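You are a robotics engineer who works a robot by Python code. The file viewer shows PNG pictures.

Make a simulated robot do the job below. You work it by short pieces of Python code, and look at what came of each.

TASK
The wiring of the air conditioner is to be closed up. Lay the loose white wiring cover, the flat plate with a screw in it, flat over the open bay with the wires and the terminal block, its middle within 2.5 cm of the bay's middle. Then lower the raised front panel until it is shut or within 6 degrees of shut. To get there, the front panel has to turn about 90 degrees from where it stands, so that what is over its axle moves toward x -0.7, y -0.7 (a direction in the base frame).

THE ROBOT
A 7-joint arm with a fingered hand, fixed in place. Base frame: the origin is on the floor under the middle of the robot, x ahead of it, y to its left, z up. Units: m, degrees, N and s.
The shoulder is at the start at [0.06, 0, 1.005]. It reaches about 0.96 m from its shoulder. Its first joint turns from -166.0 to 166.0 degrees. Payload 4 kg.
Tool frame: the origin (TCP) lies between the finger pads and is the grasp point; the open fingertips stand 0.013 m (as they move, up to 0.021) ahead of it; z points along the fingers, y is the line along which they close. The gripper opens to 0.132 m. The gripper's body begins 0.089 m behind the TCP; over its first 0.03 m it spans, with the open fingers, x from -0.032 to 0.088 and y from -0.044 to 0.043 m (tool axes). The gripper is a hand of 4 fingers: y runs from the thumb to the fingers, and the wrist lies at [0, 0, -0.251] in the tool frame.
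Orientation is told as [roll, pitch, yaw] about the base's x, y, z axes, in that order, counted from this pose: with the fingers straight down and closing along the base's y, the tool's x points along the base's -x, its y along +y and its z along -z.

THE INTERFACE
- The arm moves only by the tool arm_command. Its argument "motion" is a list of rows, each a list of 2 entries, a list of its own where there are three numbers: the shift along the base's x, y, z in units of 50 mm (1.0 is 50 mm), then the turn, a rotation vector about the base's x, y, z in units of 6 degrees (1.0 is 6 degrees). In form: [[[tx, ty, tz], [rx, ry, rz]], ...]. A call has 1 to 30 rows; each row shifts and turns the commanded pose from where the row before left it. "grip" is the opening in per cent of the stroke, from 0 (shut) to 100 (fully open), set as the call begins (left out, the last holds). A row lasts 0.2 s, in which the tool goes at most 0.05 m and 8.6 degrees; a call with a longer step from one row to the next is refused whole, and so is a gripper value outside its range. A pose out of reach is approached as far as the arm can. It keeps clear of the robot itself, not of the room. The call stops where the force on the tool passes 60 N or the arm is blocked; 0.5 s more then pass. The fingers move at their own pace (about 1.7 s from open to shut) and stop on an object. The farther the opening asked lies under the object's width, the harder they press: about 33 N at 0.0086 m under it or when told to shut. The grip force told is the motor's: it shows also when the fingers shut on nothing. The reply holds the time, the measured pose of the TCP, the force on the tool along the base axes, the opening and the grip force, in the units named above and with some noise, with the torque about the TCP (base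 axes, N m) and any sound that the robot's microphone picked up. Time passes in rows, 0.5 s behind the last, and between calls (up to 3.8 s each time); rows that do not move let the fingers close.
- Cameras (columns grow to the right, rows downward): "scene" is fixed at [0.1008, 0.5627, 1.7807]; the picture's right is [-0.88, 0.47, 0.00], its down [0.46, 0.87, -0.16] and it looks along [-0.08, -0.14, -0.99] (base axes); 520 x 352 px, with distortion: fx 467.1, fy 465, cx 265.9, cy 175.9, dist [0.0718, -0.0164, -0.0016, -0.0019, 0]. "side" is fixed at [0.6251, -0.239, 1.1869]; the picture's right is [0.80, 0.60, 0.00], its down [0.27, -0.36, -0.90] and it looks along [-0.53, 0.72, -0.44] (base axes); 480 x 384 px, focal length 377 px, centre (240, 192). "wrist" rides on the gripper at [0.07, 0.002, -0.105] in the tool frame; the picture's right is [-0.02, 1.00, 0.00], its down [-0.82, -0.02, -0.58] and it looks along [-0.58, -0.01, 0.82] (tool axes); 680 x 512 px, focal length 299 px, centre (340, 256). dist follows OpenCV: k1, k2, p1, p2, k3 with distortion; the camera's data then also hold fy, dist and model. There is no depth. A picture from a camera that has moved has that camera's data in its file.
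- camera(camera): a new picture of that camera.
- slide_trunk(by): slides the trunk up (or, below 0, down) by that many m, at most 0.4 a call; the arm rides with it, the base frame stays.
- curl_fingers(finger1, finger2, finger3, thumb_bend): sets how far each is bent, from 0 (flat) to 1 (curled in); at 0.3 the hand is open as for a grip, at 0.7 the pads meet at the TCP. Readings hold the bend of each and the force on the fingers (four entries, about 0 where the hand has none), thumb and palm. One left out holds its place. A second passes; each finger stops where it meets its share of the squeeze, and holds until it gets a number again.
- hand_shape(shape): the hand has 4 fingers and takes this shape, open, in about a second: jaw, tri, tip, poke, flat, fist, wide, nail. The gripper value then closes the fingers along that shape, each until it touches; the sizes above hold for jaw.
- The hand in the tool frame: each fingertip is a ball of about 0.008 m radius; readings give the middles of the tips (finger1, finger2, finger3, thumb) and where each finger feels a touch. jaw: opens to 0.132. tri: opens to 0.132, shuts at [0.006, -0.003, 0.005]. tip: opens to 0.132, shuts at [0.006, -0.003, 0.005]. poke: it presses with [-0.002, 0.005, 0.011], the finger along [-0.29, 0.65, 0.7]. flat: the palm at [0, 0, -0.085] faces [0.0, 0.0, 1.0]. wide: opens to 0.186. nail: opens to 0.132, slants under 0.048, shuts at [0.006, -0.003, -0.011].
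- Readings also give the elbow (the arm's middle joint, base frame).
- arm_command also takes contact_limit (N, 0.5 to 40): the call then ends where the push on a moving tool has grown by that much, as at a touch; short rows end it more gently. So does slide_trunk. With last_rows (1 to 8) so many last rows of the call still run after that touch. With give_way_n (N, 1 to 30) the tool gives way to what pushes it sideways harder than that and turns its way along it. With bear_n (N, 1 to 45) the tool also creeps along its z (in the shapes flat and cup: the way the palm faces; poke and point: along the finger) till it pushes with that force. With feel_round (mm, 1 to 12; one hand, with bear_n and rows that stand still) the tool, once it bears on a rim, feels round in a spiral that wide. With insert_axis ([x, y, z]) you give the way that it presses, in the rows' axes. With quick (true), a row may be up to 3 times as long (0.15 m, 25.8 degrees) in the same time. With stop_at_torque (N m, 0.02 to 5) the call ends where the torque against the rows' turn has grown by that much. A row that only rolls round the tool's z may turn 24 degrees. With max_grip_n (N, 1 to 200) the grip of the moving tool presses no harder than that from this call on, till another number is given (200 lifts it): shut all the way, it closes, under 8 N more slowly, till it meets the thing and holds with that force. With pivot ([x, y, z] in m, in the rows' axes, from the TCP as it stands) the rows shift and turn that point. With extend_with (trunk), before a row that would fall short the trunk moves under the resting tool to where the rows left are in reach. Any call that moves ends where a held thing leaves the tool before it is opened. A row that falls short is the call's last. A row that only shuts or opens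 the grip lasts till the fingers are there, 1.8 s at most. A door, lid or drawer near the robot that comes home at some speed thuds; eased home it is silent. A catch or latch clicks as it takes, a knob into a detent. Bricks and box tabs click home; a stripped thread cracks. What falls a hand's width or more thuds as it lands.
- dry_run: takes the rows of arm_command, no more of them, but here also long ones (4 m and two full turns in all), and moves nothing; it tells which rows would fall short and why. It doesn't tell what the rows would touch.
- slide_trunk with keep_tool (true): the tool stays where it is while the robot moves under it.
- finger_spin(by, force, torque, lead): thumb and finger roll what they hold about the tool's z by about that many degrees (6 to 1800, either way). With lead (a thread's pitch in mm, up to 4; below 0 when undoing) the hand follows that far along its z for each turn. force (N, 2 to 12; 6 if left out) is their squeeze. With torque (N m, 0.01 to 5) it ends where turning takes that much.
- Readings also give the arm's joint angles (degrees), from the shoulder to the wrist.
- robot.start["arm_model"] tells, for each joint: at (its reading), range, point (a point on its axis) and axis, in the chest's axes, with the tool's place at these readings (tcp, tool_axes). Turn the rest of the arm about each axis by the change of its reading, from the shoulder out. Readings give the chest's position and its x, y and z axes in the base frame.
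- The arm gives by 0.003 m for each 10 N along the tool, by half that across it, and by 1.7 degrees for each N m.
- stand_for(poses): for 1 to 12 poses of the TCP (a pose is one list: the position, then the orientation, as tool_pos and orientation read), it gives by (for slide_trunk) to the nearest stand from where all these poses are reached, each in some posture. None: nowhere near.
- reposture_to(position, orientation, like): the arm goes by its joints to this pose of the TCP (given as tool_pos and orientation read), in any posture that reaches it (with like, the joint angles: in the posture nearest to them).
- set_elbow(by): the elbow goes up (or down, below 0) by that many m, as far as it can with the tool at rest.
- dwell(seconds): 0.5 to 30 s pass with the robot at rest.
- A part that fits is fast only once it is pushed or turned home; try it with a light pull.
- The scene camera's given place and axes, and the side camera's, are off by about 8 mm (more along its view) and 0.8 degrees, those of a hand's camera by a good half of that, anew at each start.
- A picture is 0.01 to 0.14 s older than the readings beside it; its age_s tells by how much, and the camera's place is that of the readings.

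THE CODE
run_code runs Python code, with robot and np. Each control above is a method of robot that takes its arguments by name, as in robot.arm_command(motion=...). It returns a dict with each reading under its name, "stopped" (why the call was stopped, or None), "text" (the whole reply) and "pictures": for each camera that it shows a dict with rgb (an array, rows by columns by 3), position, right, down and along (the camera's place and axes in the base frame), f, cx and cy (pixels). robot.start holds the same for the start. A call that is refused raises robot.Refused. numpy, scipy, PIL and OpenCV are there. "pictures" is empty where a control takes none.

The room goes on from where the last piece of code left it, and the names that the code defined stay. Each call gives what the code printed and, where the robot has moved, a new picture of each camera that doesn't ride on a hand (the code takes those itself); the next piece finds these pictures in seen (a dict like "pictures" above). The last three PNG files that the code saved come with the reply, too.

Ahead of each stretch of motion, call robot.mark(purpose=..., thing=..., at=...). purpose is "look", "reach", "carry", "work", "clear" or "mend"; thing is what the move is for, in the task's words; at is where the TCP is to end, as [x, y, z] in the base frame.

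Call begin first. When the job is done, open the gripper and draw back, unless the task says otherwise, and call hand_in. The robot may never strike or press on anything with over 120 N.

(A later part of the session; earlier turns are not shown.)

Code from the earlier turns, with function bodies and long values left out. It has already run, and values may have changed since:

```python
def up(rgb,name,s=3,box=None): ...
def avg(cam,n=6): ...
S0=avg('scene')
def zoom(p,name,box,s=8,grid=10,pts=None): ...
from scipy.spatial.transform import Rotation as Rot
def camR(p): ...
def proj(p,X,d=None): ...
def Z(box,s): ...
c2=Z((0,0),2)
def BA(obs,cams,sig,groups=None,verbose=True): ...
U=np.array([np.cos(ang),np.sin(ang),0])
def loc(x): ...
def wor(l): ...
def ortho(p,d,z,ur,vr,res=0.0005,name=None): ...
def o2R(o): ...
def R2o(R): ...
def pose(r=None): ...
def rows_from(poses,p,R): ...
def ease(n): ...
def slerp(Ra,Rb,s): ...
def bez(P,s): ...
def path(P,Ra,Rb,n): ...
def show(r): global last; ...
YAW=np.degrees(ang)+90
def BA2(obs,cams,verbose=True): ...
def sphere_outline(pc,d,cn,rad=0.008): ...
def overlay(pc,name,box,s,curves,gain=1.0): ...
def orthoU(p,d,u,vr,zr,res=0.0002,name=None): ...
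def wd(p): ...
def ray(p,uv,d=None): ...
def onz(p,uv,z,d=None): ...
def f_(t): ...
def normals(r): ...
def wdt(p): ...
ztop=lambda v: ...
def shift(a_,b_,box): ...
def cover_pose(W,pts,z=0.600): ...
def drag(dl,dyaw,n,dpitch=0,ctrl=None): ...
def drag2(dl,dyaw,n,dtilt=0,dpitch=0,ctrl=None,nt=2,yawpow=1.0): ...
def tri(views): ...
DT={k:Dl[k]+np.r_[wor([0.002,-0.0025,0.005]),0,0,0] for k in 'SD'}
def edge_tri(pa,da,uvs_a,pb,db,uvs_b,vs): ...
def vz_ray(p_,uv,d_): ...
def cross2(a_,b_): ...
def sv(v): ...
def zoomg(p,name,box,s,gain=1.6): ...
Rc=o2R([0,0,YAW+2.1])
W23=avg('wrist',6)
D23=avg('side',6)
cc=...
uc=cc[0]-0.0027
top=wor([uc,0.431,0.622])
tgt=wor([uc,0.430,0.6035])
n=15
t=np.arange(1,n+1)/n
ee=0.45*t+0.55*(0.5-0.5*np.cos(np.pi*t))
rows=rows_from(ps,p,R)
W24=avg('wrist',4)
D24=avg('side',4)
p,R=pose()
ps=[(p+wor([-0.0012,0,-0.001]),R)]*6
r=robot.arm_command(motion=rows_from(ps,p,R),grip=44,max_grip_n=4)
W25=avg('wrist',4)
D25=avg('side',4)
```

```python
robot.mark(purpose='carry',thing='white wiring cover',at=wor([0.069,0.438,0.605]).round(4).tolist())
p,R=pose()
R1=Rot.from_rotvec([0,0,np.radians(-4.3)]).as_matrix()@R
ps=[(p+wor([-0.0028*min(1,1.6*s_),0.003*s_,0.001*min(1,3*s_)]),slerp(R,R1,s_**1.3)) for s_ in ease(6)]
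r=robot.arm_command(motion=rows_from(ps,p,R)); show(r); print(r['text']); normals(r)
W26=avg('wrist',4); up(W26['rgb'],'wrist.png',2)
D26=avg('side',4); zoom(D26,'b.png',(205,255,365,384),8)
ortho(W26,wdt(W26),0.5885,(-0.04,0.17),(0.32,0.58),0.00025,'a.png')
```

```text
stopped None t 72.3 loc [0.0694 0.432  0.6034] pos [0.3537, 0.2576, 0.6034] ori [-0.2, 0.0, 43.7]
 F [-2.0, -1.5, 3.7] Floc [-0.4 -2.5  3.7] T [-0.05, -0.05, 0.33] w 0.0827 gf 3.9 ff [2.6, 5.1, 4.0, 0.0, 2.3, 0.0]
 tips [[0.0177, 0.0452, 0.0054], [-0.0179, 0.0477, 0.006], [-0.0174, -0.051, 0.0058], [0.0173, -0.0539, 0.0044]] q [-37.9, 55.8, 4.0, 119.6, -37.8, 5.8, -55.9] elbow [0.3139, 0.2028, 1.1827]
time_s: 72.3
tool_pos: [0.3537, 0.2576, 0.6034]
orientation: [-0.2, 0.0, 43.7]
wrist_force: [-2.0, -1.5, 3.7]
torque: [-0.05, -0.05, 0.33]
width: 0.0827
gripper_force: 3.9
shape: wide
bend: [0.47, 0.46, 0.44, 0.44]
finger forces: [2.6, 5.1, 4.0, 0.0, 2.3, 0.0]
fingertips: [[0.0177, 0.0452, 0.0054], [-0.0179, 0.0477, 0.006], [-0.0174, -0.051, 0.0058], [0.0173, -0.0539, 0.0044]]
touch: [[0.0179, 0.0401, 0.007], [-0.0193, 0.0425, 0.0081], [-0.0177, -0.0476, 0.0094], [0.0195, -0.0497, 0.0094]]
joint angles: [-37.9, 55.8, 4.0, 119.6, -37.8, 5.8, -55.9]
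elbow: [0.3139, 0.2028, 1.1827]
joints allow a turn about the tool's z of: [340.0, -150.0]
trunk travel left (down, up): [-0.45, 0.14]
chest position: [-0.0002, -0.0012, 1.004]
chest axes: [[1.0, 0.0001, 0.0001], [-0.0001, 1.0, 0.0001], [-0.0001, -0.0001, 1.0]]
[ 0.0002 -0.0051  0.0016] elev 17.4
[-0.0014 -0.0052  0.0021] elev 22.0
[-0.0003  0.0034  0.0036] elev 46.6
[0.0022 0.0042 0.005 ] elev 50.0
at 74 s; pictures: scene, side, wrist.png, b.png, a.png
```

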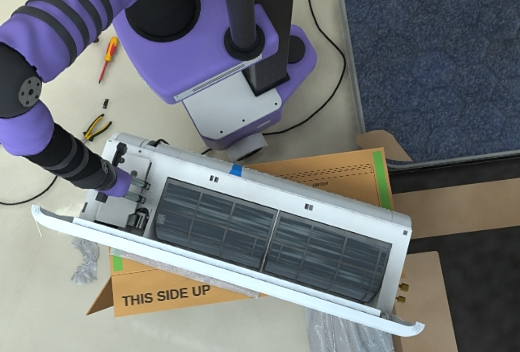

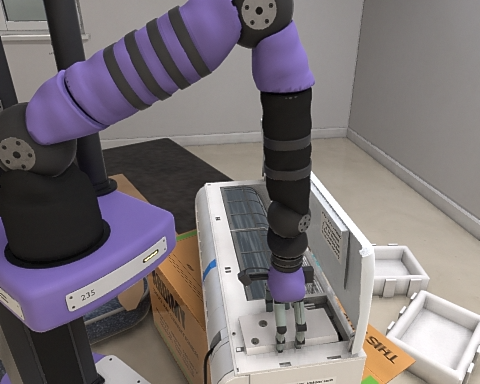

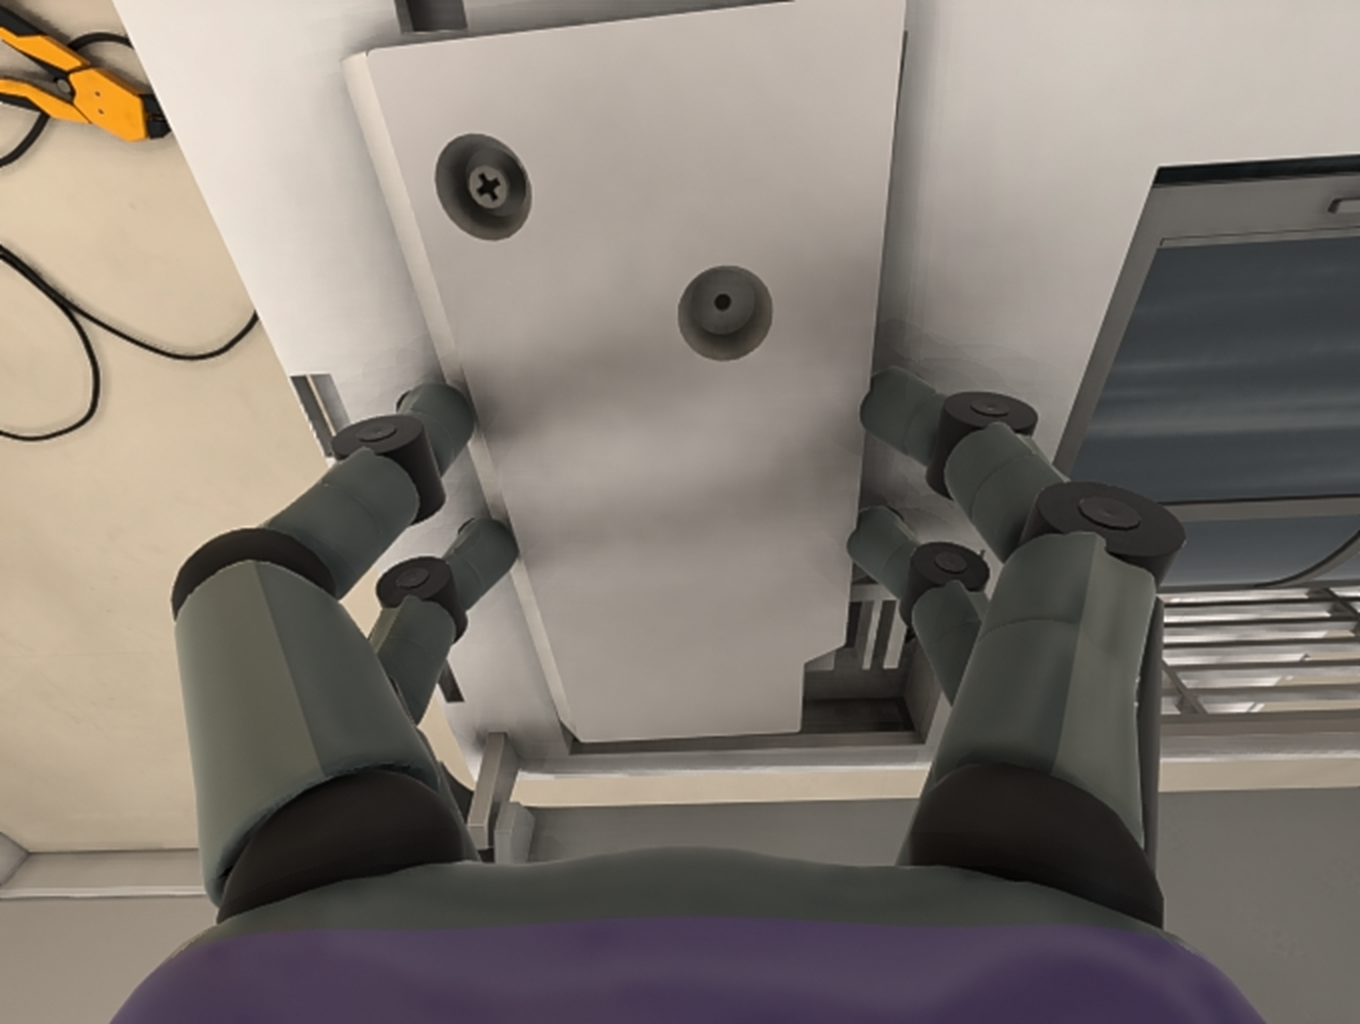

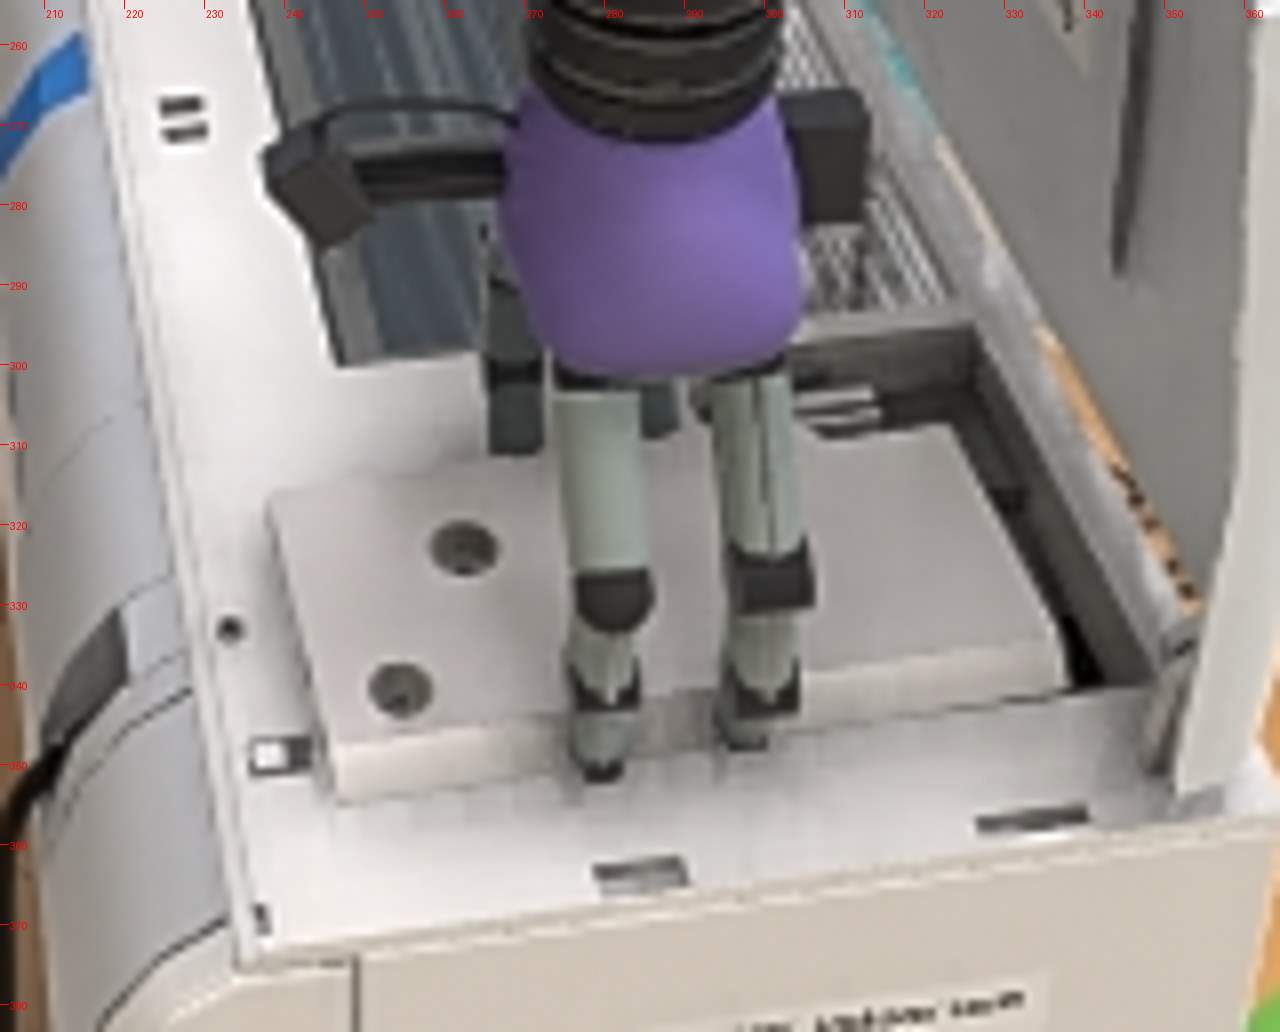

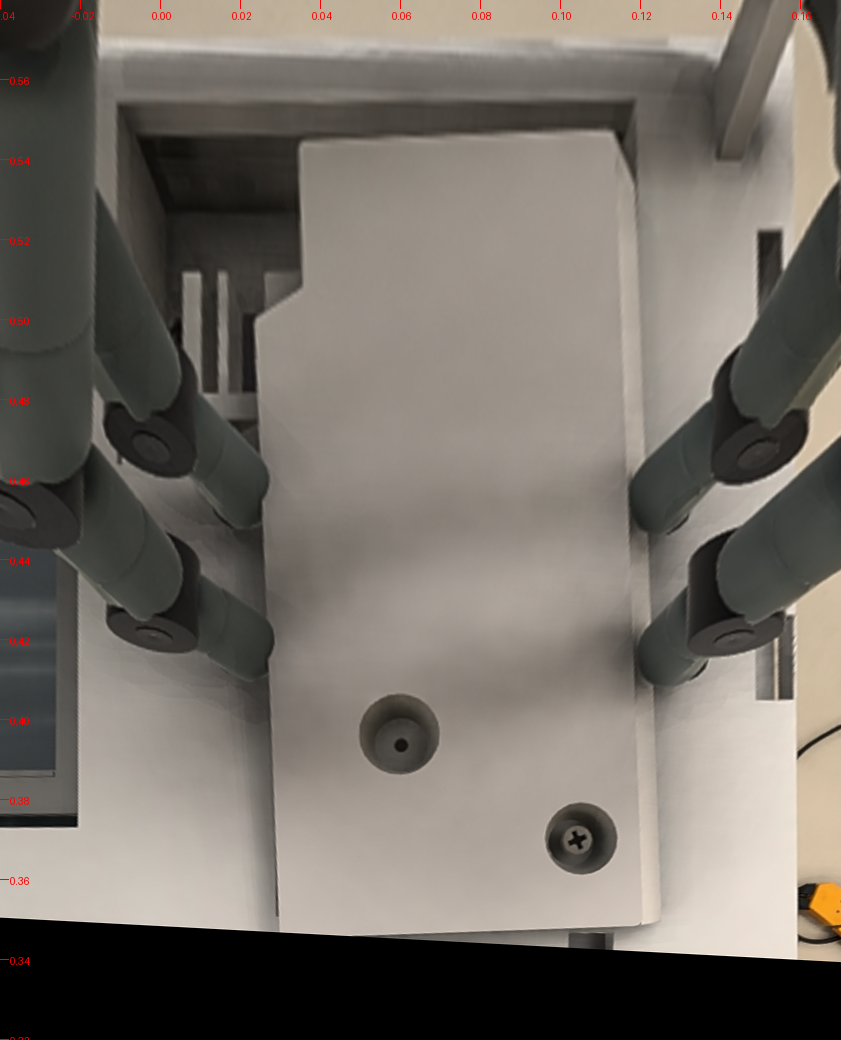

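```python
zoom(W24,'a.png',(180,0,490,200),5); zoom(W24,'b.png',(200,290,480,400),5); zoom(W23,'c.png',(100,90,545,320),3)
pts={'s1':(c2(425,528),c2(519,189)),'s2':(c2(463,395),c2(751,329)),'cNR':(c2(224,299),c2(955,24)),'cFR':(c2(1060,255),c2(790,741)),'n1':(c2(874,221),c2(842,656)),'n2':(c2(900,271),c2(799,675)),
 'slot1 in near':(c2(581,602),c2(340,366)),'slot2 in far':(c2(916,584),c2(453,700)),'post foot':(c2(978,561),c2(495,733))}
for n,(a_,b_) in pts.items():
    x=tri([(W23,a_,wdt(W23)),(W24,b_,wdt(W24))]); print(n,loc(x).round(4),(proj(W23,x,wdt(W23))[0]-a_).round(1),(proj(W24,x,wdt(W24))[0]-b_).round(1))
```

```text
s1 [0.1021 0.3674 0.5998] [1.5 1.3] [ 2.3 -2.3]
s2 [0.0605 0.3914 0.6002] [1.7 1.5] [ 2.1 -1.8]
cNR [0.0334 0.3454 0.5991] [0.8 0.4] [ 1.  -0.8]
cFR [0.0379 0.5271 0.6004] [1.3 2. ] [ 1.  -1.2]
n1 [0.0278 0.4862 0.6005] [0.8 1.1] [ 0.7 -0.7]
n2 [0.0388 0.4936 0.6007] [1.6 2.5] [ 1.5 -1.5]
slot1 in near [0.1488 0.4034 0.5894] [0.9 1.5] [ 2.2 -1.9]
slot2 in far [0.1495 0.5198 0.5894] [0.7 1.4] [ 1.1 -1.4]
post foot [0.1389 0.538  0.59  ] [0.5 0.9] [ 0.6 -0.8]
at 74 s; pictures: a.png, b.png, c.png
```

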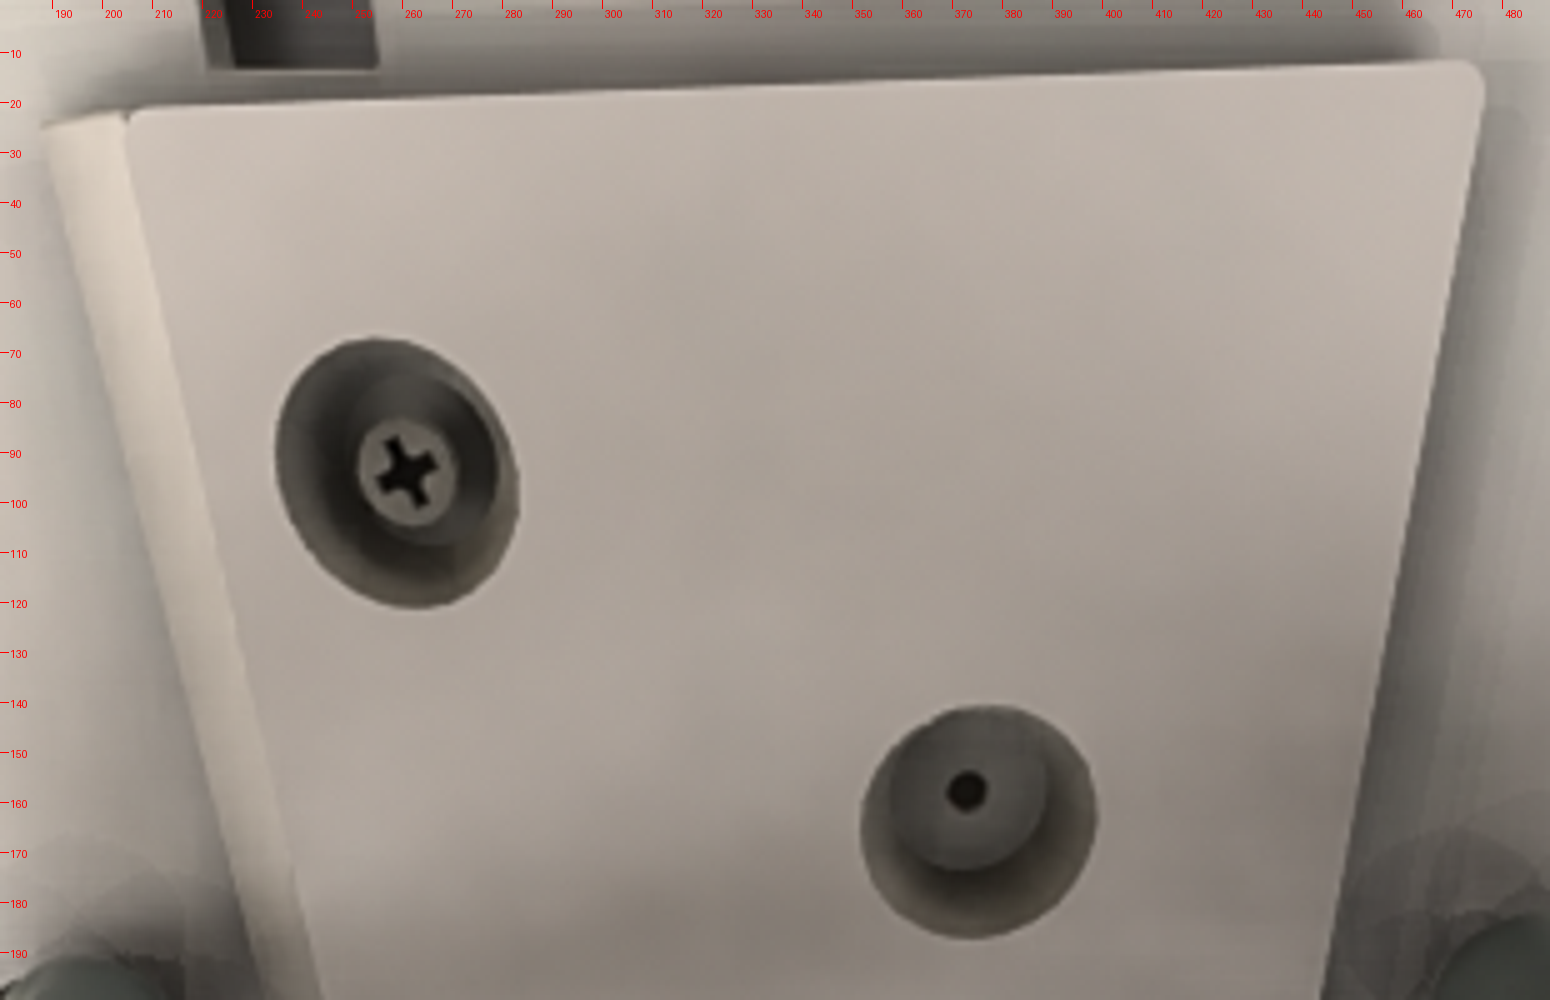

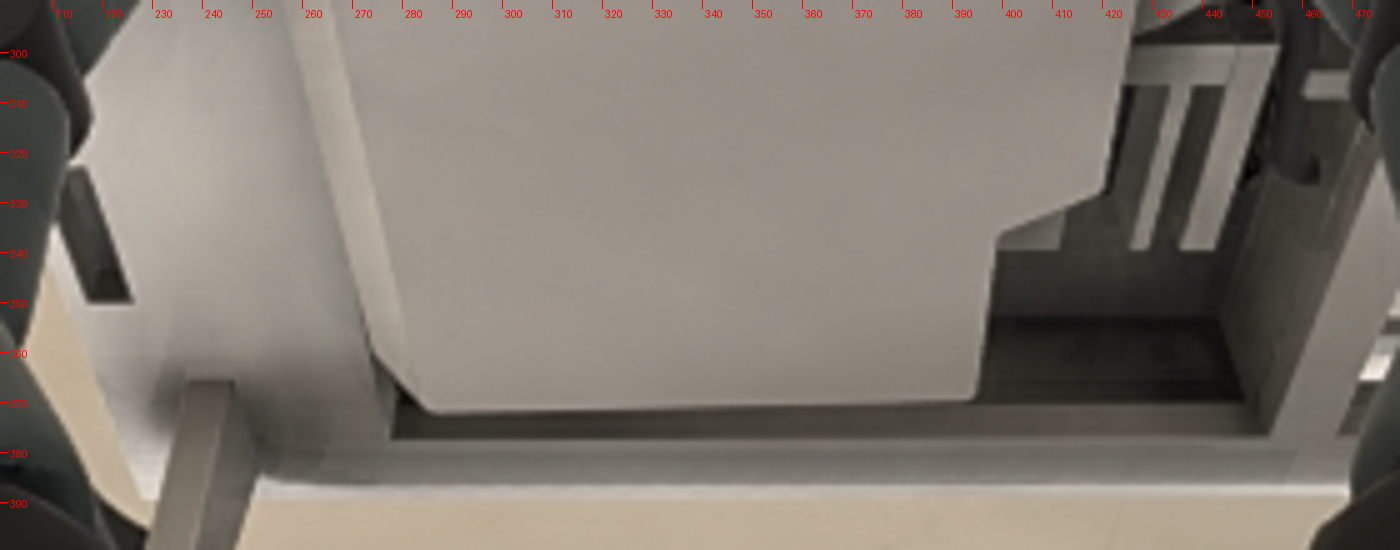

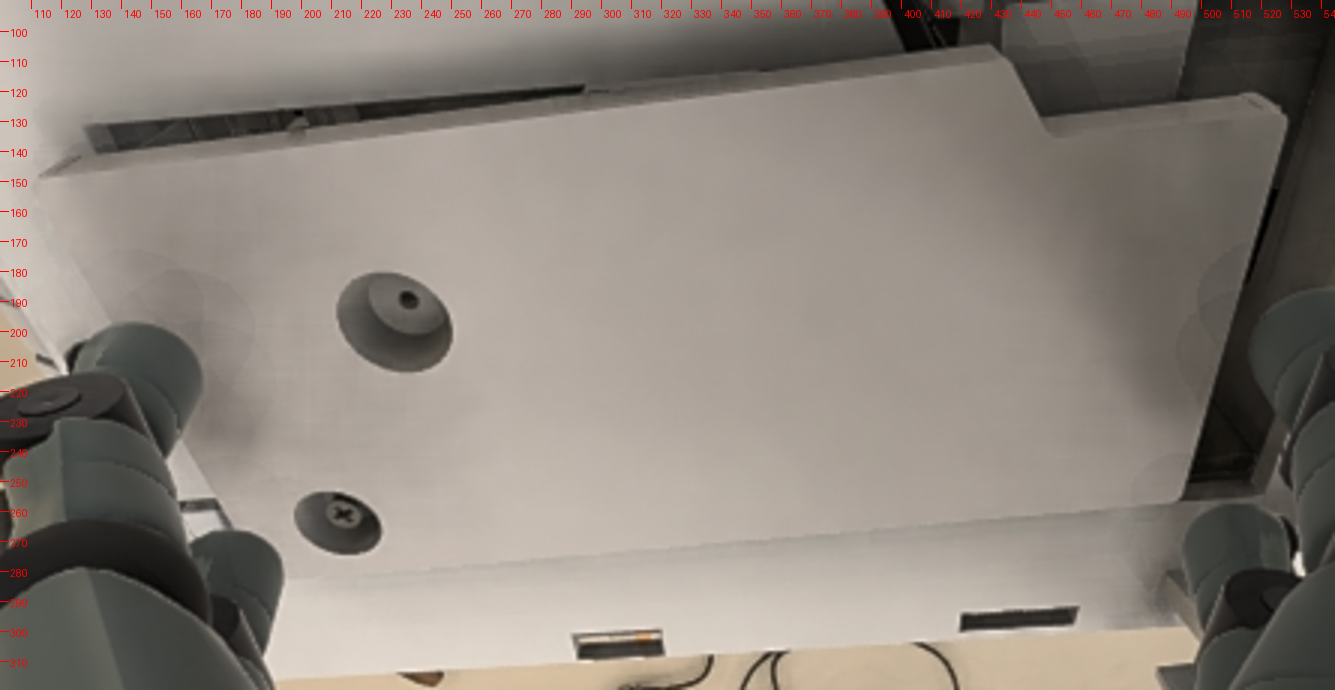

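```python
p,R=pose()
Rp=o2R([0,0,YAW-90]); UP=-0.27
pre=wor([UP,0.546,0.872])
a1=p+np.array([0,0,0.005]); a2=p+np.array([0,0,0.018])
R_un=Rot.from_rotvec([0,0,np.radians(0.0)]).as_matrix()@R
head=[(p,R),(p,R),(a1,R),(a2,R)]
P=[a2,wor([0.066,0.43,0.72]),wor([0.0,0.37,0.92]),wor([-0.24,0.47,0.96]),pre]
ss=np.linspace(0,1,400); pts_=np.array([bez(P,s_) for s_ in ss]); L=np.r_[0,np.cumsum(np.linalg.norm(np.diff(pts_,axis=0),axis=1))]
n=19; t=np.arange(1,n+1)/n; ee=0.25*(1-(1-t)**2)+0.75*(0.5-0.5*np.cos(np.pi*t))
body=[(bez(P,np.interp(e_*L[-1],L,ss)),slerp(R,Rp,e_)) for e_ in ee]
ps=head+body; rows=rows_from(ps,p,R)
print(L[-1],max(np.linalg.norm(x[0]) for x in rows),max(np.linalg.norm(x[1]) for x in rows)*6)
hp=np.array([[sx*0.018,sy*0.062,z_] for sx in(1,-1) for sy in (1,-1) for z_ in (0.005,-0.05)]+[[0.088,0,-0.105],[-0.055,0,-0.11],[0,0.04,-0.1],[0,-0.04,-0.1]])
for q,Q in body:
    W_=np.array([loc(q+Q@h_) for h_ in hp]); dv=np.maximum(np.maximum(0.525-W_[:,1],W_[:,1]-0.58),0); dz=np.maximum(W_[:,2]-0.835,0)
    print(loc(q).round(3),round(np.hypot(dv,dz).min(),3),end=' | ')
H=np.array([0.550,0.617])
def panel_pose(phi,psi,r_,t_,u=UP,H=H):
    f=np.radians(phi); v=H[0]-r_*np.sin(f)+t_*np.cos(f); z=H[1]+r_*np.cos(f)+t_*np.sin(f)
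    Q=Rot.from_rotvec(U*np.radians(psi)).as_matrix()@Rp
    return wor([u,v,z])-Q@np.array([0,0,0.005]),Q
arc=[panel_pose(f,f*0.6,0.195,-0.004) for f in range(0,91,15)]
print(); print(loc(arc[-1][1][:,2]))
print(robot.dry_run(motion=rows_from(ps+arc,p,R))['text'])
```

```text
0.552290869467727 0.8345747078785778 6.694365401945776
[0.068 0.431 0.638] 0.039 | [0.065 0.429 0.66 ] 0.041 | [0.059 0.426 0.685] 0.045 | [0.05  0.423 0.714] 0.049 | [0.036 0.42  0.745] 0.058 | [0.018 0.418 0.778] 0.062 | [-0.006  0.418  0.81 ] 0.057 | [-0.034  0.421  0.84 ] 0.05 | [-0.066  0.427  0.866] 0.047 | [-0.1    0.436  0.886] 0.054 | [-0.136  0.449  0.901] 0.063 | [-0.17   0.464  0.91 ] 0.07 | [-0.2    0.481  0.912] 0.071 | [-0.226  0.498  0.908] 0.068 | [-0.246  0.514  0.9  ] 0.06 | [-0.259  0.528  0.89 ] 0.051 | [-0.266  0.538  0.881] 0.045 | [-0.269  0.544  0.874] 0.043 | [-0.27   0.546  0.872] 0.043 | 
[ 7.99156462e-17  8.09016994e-01 -5.87785252e-01]
every row is in reach
fingertips at the last pose, as now bent (base frame): [[0.065, 0.475, 0.65], [0.091, 0.45, 0.652], [0.05, 0.41, 0.572], [0.024, 0.435, 0.569]]
at 78 s; pictures: scene, side
```

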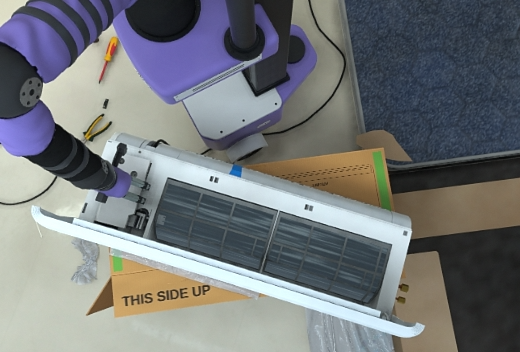

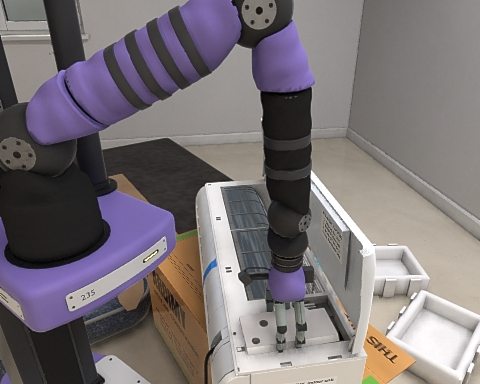

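```python
robot.mark(purpose='clear',thing='white wiring cover',at=a2.round(4).tolist())
r=robot.arm_command(motion=rows[:4],grip=56,max_grip_n=6); show(r)
robot.mark(purpose='reach',thing='front panel',at=wor([UP,0.548,0.81]).round(4).tolist())
r=robot.arm_command(motion=rows[4:]); show(r)
W27=avg('wrist',4); up(W27['rgb'],'wrist.png',2)
D27=avg('side',6); S27=avg('scene',6); zoom(D27,'b.png',(205,255,365,384),8)
ortho(S27,DT['S'],0.595,(-0.06,0.19),(0.28,0.60),0.0003,'a.png')
print('scene bay end',shift(S0,S27,(95,125,125,150)),'right',shift(S0,S27,(340,215,420,290)))
```

```text
stopped None t 80.7 loc [0.0678 0.4329 0.6217] pos [0.3532, 0.2593, 0.6217] ori [0.0, -0.6, 42.9]
 F [-0.9, -0.4, 1.0] Floc [-0.4 -0.9  1. ] T [0.0, 0.0, 0.04] w 0.1042 gf 0.1 ff [0.0, 0.1, 0.0, 0.1, 0.0, 0.0]
 tips [[0.0177, 0.0613, 0.0064], [-0.0179, 0.0593, 0.0051], [-0.0176, -0.0607, 0.0052], [0.0184, -0.0593, 0.0055]] q [-36.9, 53.1, 5.2, 121.0, -37.3, 6.9, -55.7] elbow [0.3113, 0.1958, 1.1967]
stopped None t 84.9 loc [-0.2711  0.5471  0.8732] pos [0.1933, 0.5792, 0.8732] ori [0.4, 0.1, -45.4]
 F [-0.4, -0.5, 0.3] Floc [ 0.1 -0.6  0.3] T [0.02, 0.02, -0.02] w 0.1042 gf 0.1 ff [0.0, 0.1, 0.1, 0.0, 0.0, 0.0]
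 tips [[0.0177, 0.0613, 0.0064], [-0.0179, 0.0593, 0.0051], [-0.0176, -0.0607, 0.0052], [0.0184, -0.0593, 0.0055]] q [-71.2, 44.2, 10.1, 74.0, -8.1, 62.1, 37.6] elbow [0.1475, 0.2703, 1.2434]
scene bay end (array([-2.02,  1.48], dtype=float32), 0.836) right (array([-0.41,  1.32], dtype=float32), 0.992)
at 85 s; pictures: scene, side, wrist.png, b.png, a.png
```

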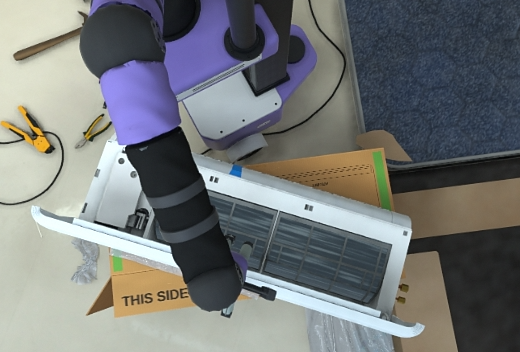

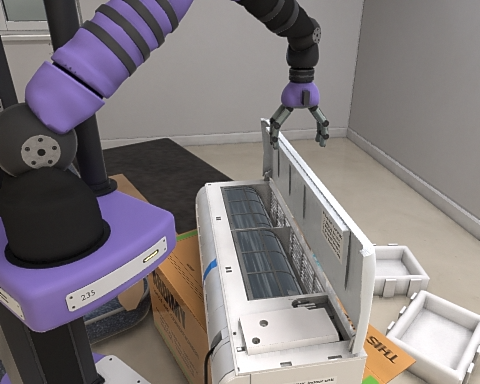

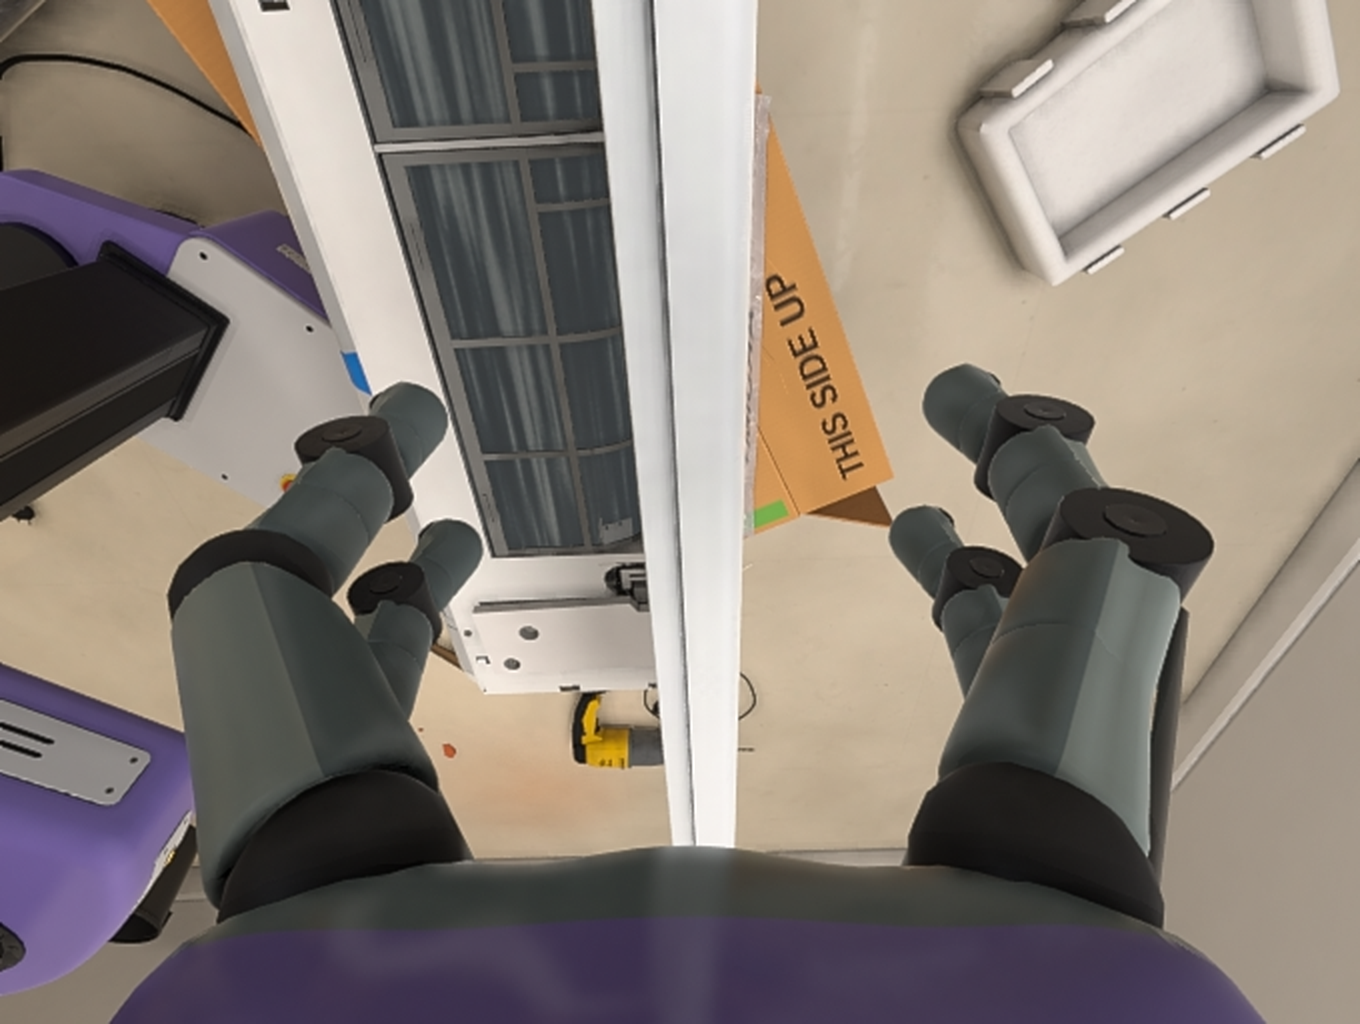

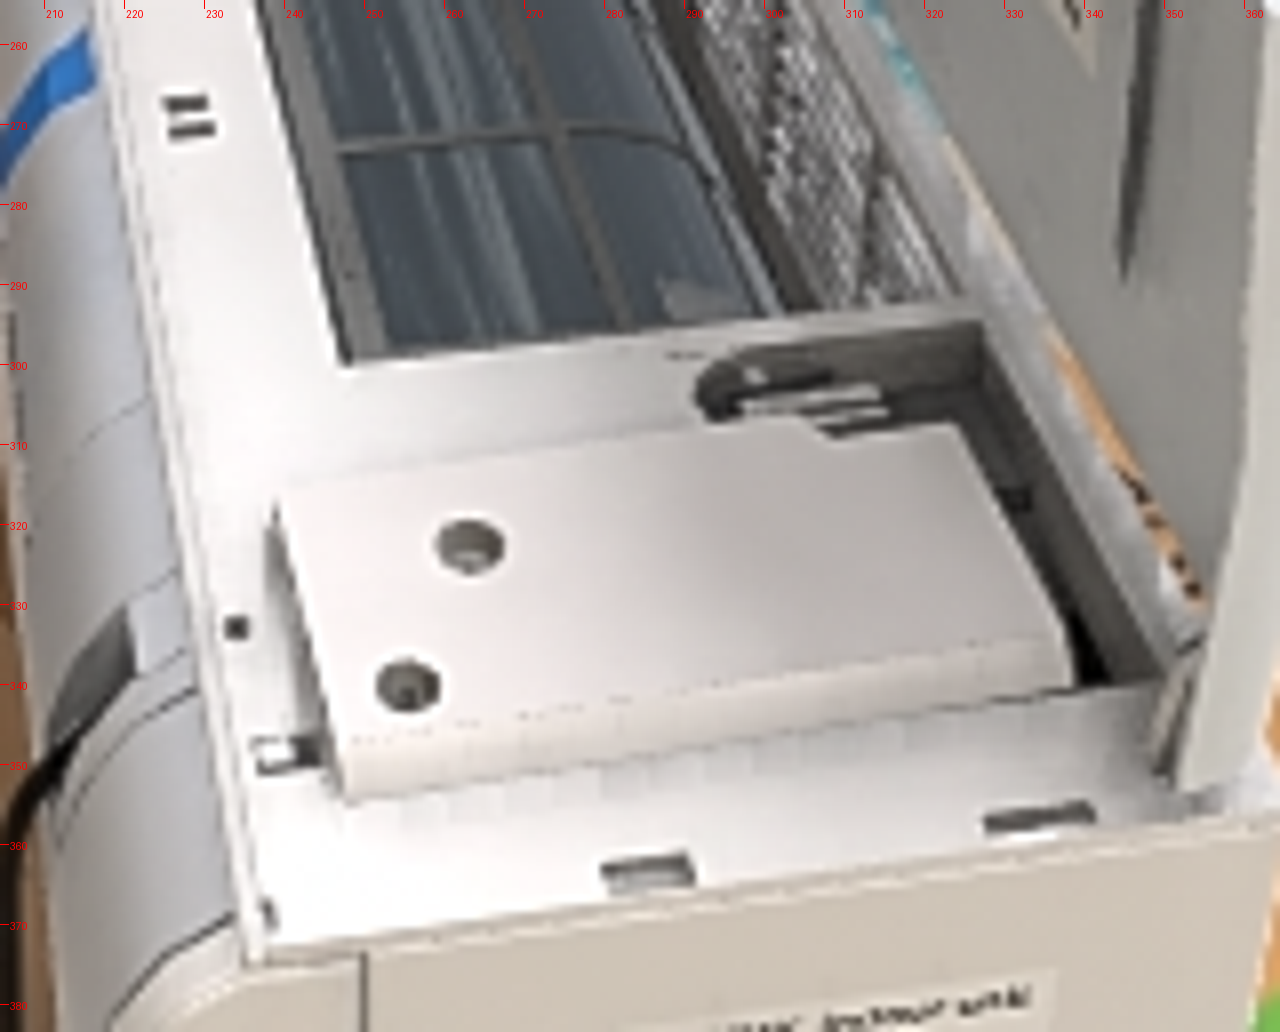

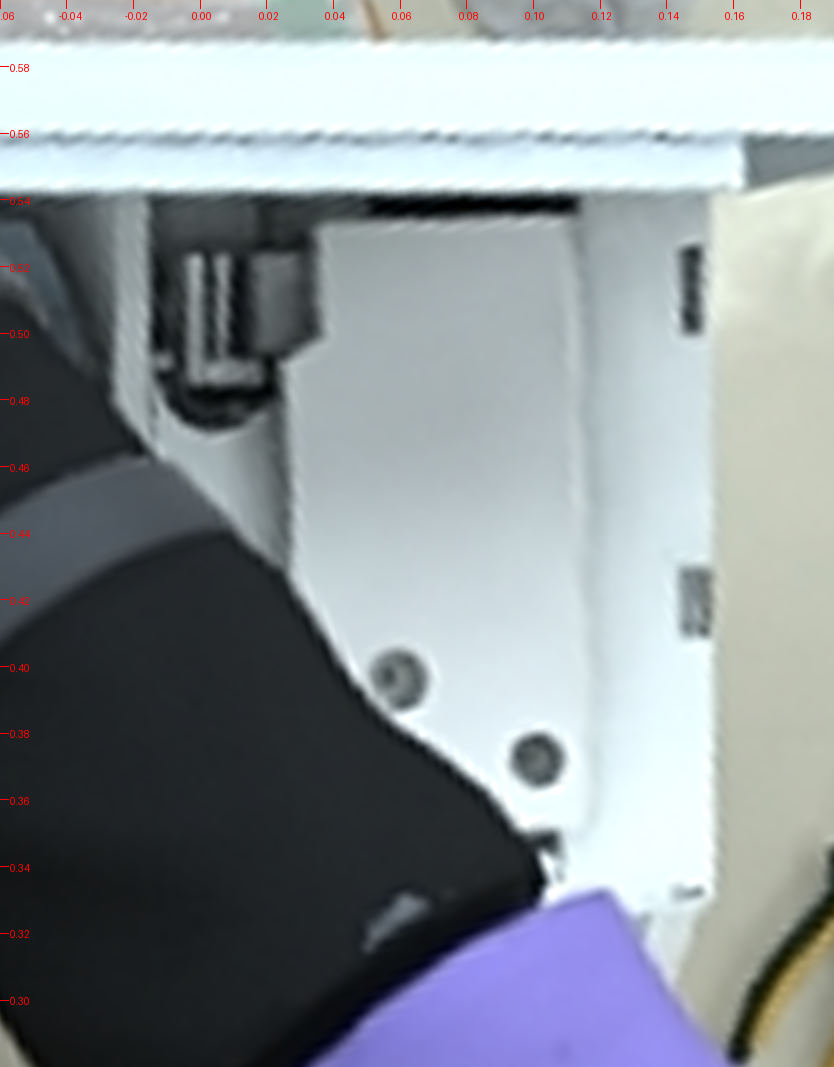

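```python
d=wdt(W27)
for n,uv,z in (('rib edge',c2(592,0),0.819),('rib edge',c2(641,520),0.819),('rib edge',c2(673,840),0.819),('top inner',c2(657,0),0.826),('top inner',c2(678,520),0.826),('top inner',c2(694,840),0.826),('outer',c2(758,0),0.80),('outer',c2(743,520),0.80),('outer',c2(743,520),0.72),('outer',c2(735,840),0.80)):
    print(n,loc(onz(W27,uv,z,d)).round(4))
for n,uv in (('filter corner',c2(494,557)),('divider',c2(376,148)),('screw',c2(468,633)),('strip edge',c2(250,100))): print(n,loc(onz(W27,uv,0.5885,d)).round(4))
zoom(D27,'a.png',(250,100,345,200),11)
zoom(W27,'b.png',(280,0,400,120),9)
```

```text
rib edge [-0.3608  0.5287  0.819 ]
rib edge [-0.2244  0.5292  0.819 ]
rib edge [-0.0039  0.5311  0.819 ]
top inner [-0.3597  0.5426  0.826 ]
top inner [-0.229   0.5421  0.826 ]
top inner [-0.0177  0.5429  0.826 ]
outer [-0.3614  0.5659  0.8   ]
outer [-0.2092  0.5664  0.8   ]
outer [-0.1506  0.5753  0.72  ]
outer [0.037  0.5679 0.8   ]
filter corner [-0.0236  0.3779  0.5885]
divider [-0.3233  0.3754  0.5885]
screw [0.0675 0.3336 0.5885]
strip edge [-0.3478  0.3144  0.5885]
at 85 s; pictures: a.png, b.png
```

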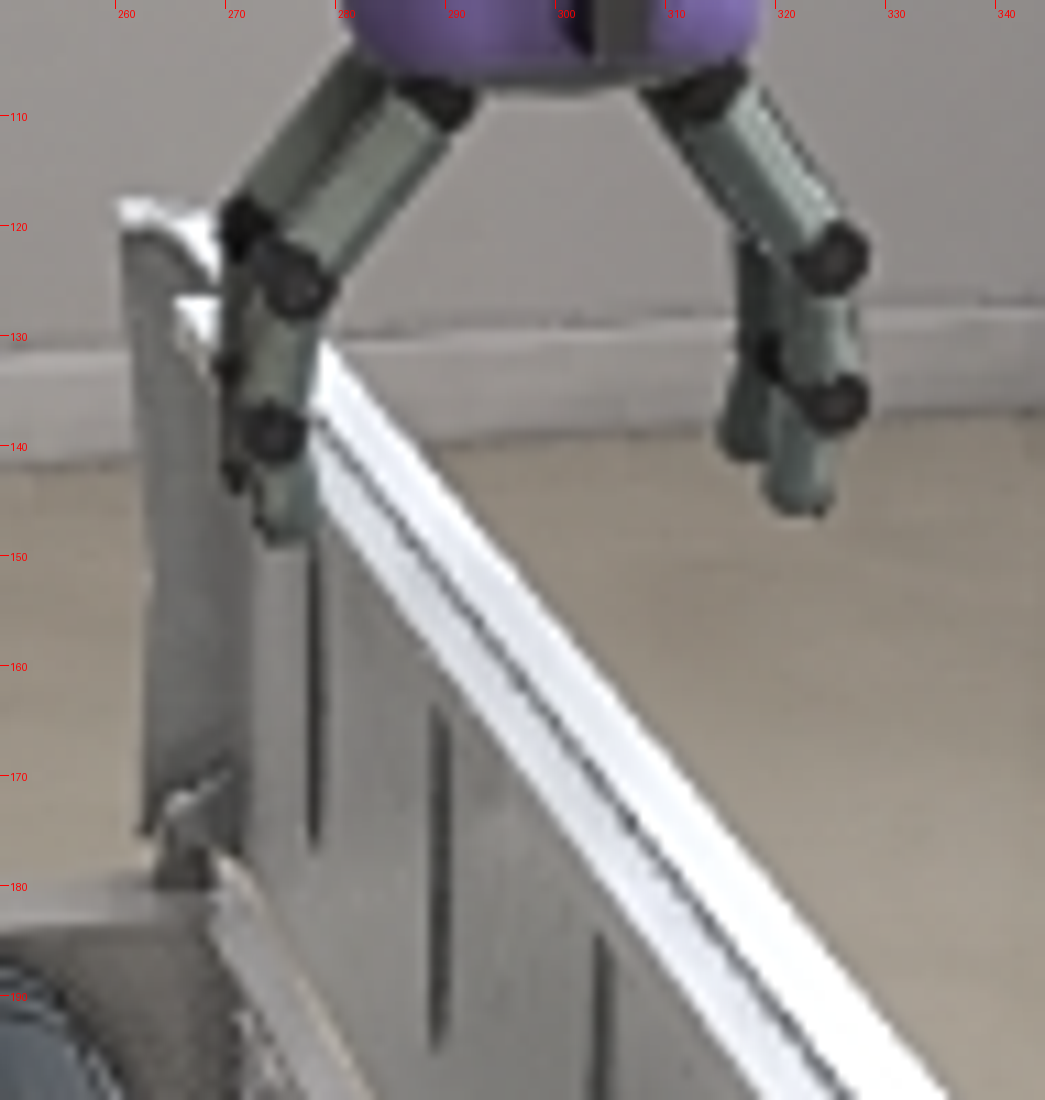

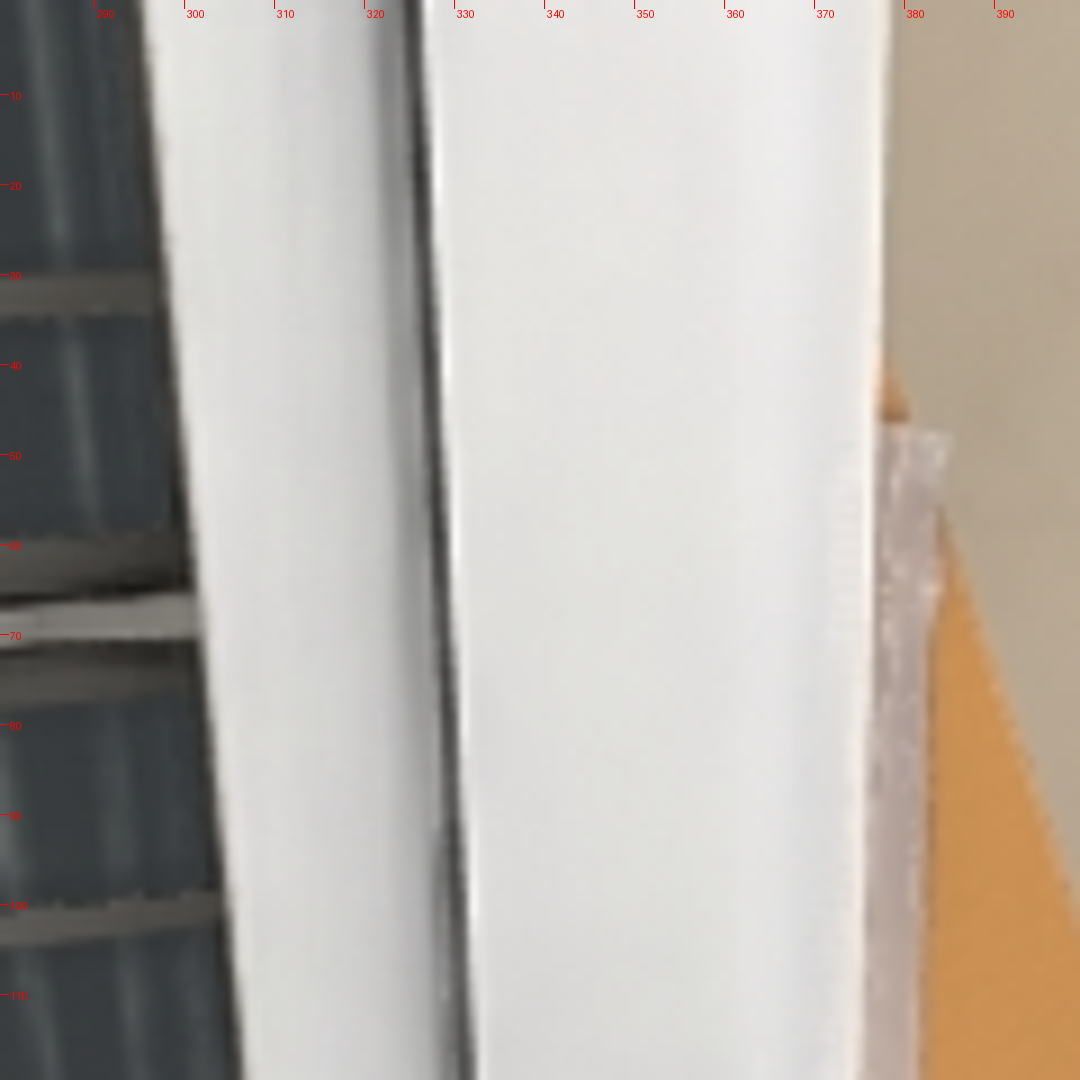

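```python
H=np.array([0.553,0.617]); SEP=0.066
def cage_pose(phi,psi,r_out,t_out,H=H,sep=SEP):
    f=np.radians(phi); v=H[0]-r_out*np.sin(f)+t_out*np.cos(f); z=H[1]+r_out*np.cos(f)+t_out*np.sin(f)
    Q=Rot.from_rotvec(U*np.radians(psi)).as_matrix()@Rp
    return wor([UP,v,z])-Q@np.array([0,sep/2,0.005]),Q
def sched(phi):
    k=phi/86.; rho=27*k
    return cage_pose(phi,phi-rho,0.194-0.026*k,0.021+0.003*k)
p,R=pose()
g0,Q0=cage_pose(0,0,0.194,0.025)
ps=path([p,g0+np.array([0,0,0.03]),g0],R,Q0,5)
r=robot.arm_command(motion=rows_from(ps,p,R),grip=27.2); show(r)
robot.mark(purpose='work',thing='front panel',at=sched(86)[0].round(4).tolist())
ps=[sched(15*s_) for s_ in np.linspace(0,1,11)[1:]]
r=robot.arm_command(motion=rows_from(ps,g0,Q0),contact_limit=18); show(r); print(r['text'])
W28=avg('wrist',3); up(W28['rgb'],'wrist.png',2)
D28=avg('side',4); up(D28['rgb'],'b.png',4,(180,80,400,384))
```

```text
stopped None t 86.4 loc [-0.2695  0.5458  0.8151] pos [0.1935, 0.5771, 0.8151] ori [0.0, -0.1, -45.0]
 F [-0.3, -0.5, 0.0] Floc [ 0.1 -0.6  0. ] T [0.02, 0.03, -0.01] w 0.0519 gf 0.1 ff [0.1, 0.1, 0.0, 0.0, 0.0, 0.0]
 tips [[0.0179, 0.0321, 0.0058], [-0.0169, 0.0314, 0.0051], [-0.018, -0.0303, 0.0047], [0.0178, -0.0371, 0.0057]] q [-71.4, 48.3, 9.7, 77.0, -8.8, 55.6, 37.8] elbow [0.1495, 0.2865, 1.2237]
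stopped None t 89.0 loc [-0.2696  0.4908  0.8045] pos [0.1546, 0.5382, 0.8045] ori [10.0, 0.0, -45.1]
 F [0.3, 0.5, -0.1] Floc [-0.1  0.6 -0.1] T [0.03, -0.03, -0.02] w 0.0499 gf 0.0 ff [0.3, 0.6, 0.0, 0.0, 0.1, 0.0]
 tips [[0.0185, 0.0337, 0.006], [-0.0176, 0.0326, 0.0061], [-0.0175, -0.0332, 0.0042], [0.0178, -0.0335, 0.0049]] q [-80.1, 38.8, 3.8, 98.7, -14.9, 35.6, 49.6] elbow [0.1017, 0.2589, 1.2691]
time_s: 89.0
tool_pos: [0.1546, 0.5382, 0.8045]
orientation: [10.0, 0.0, -45.1]
wrist_force: [0.3, 0.5, -0.1]
torque: [0.03, -0.03, -0.02]
width: 0.0499
gripper_force: 0.0
shape: wide
bend: [0.54, 0.54, 0.55, 0.55]
finger forces: [0.3, 0.6, 0.0, 0.0, 0.1, 0.0]
fingertips: [[0.0185, 0.0337, 0.006], [-0.0176, 0.0326, 0.0061], [-0.0175, -0.0332, 0.0042], [0.0178, -0.0335, 0.0049]]
touch: [-, [-0.0175, 0.0265, 0.0081], -, -]
joint angles: [-80.1, 38.8, 3.8, 98.7, -14.9, 35.6, 49.6]
elbow: [0.1017, 0.2589, 1.2691]
joints allow a turn about the tool's z of: [150.0, -260.0]
trunk travel left (down, up): [-0.45, 0.14]
chest position: [-0.0001, -0.0011, 1.004]
chest axes: [[1.0, 0.0001, -0.0001], [-0.0001, 1.0, -0.0001], [0.0001, 0.0001, 1.0]]
at 89 s; pictures: scene, side, wrist.png, b.png
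```

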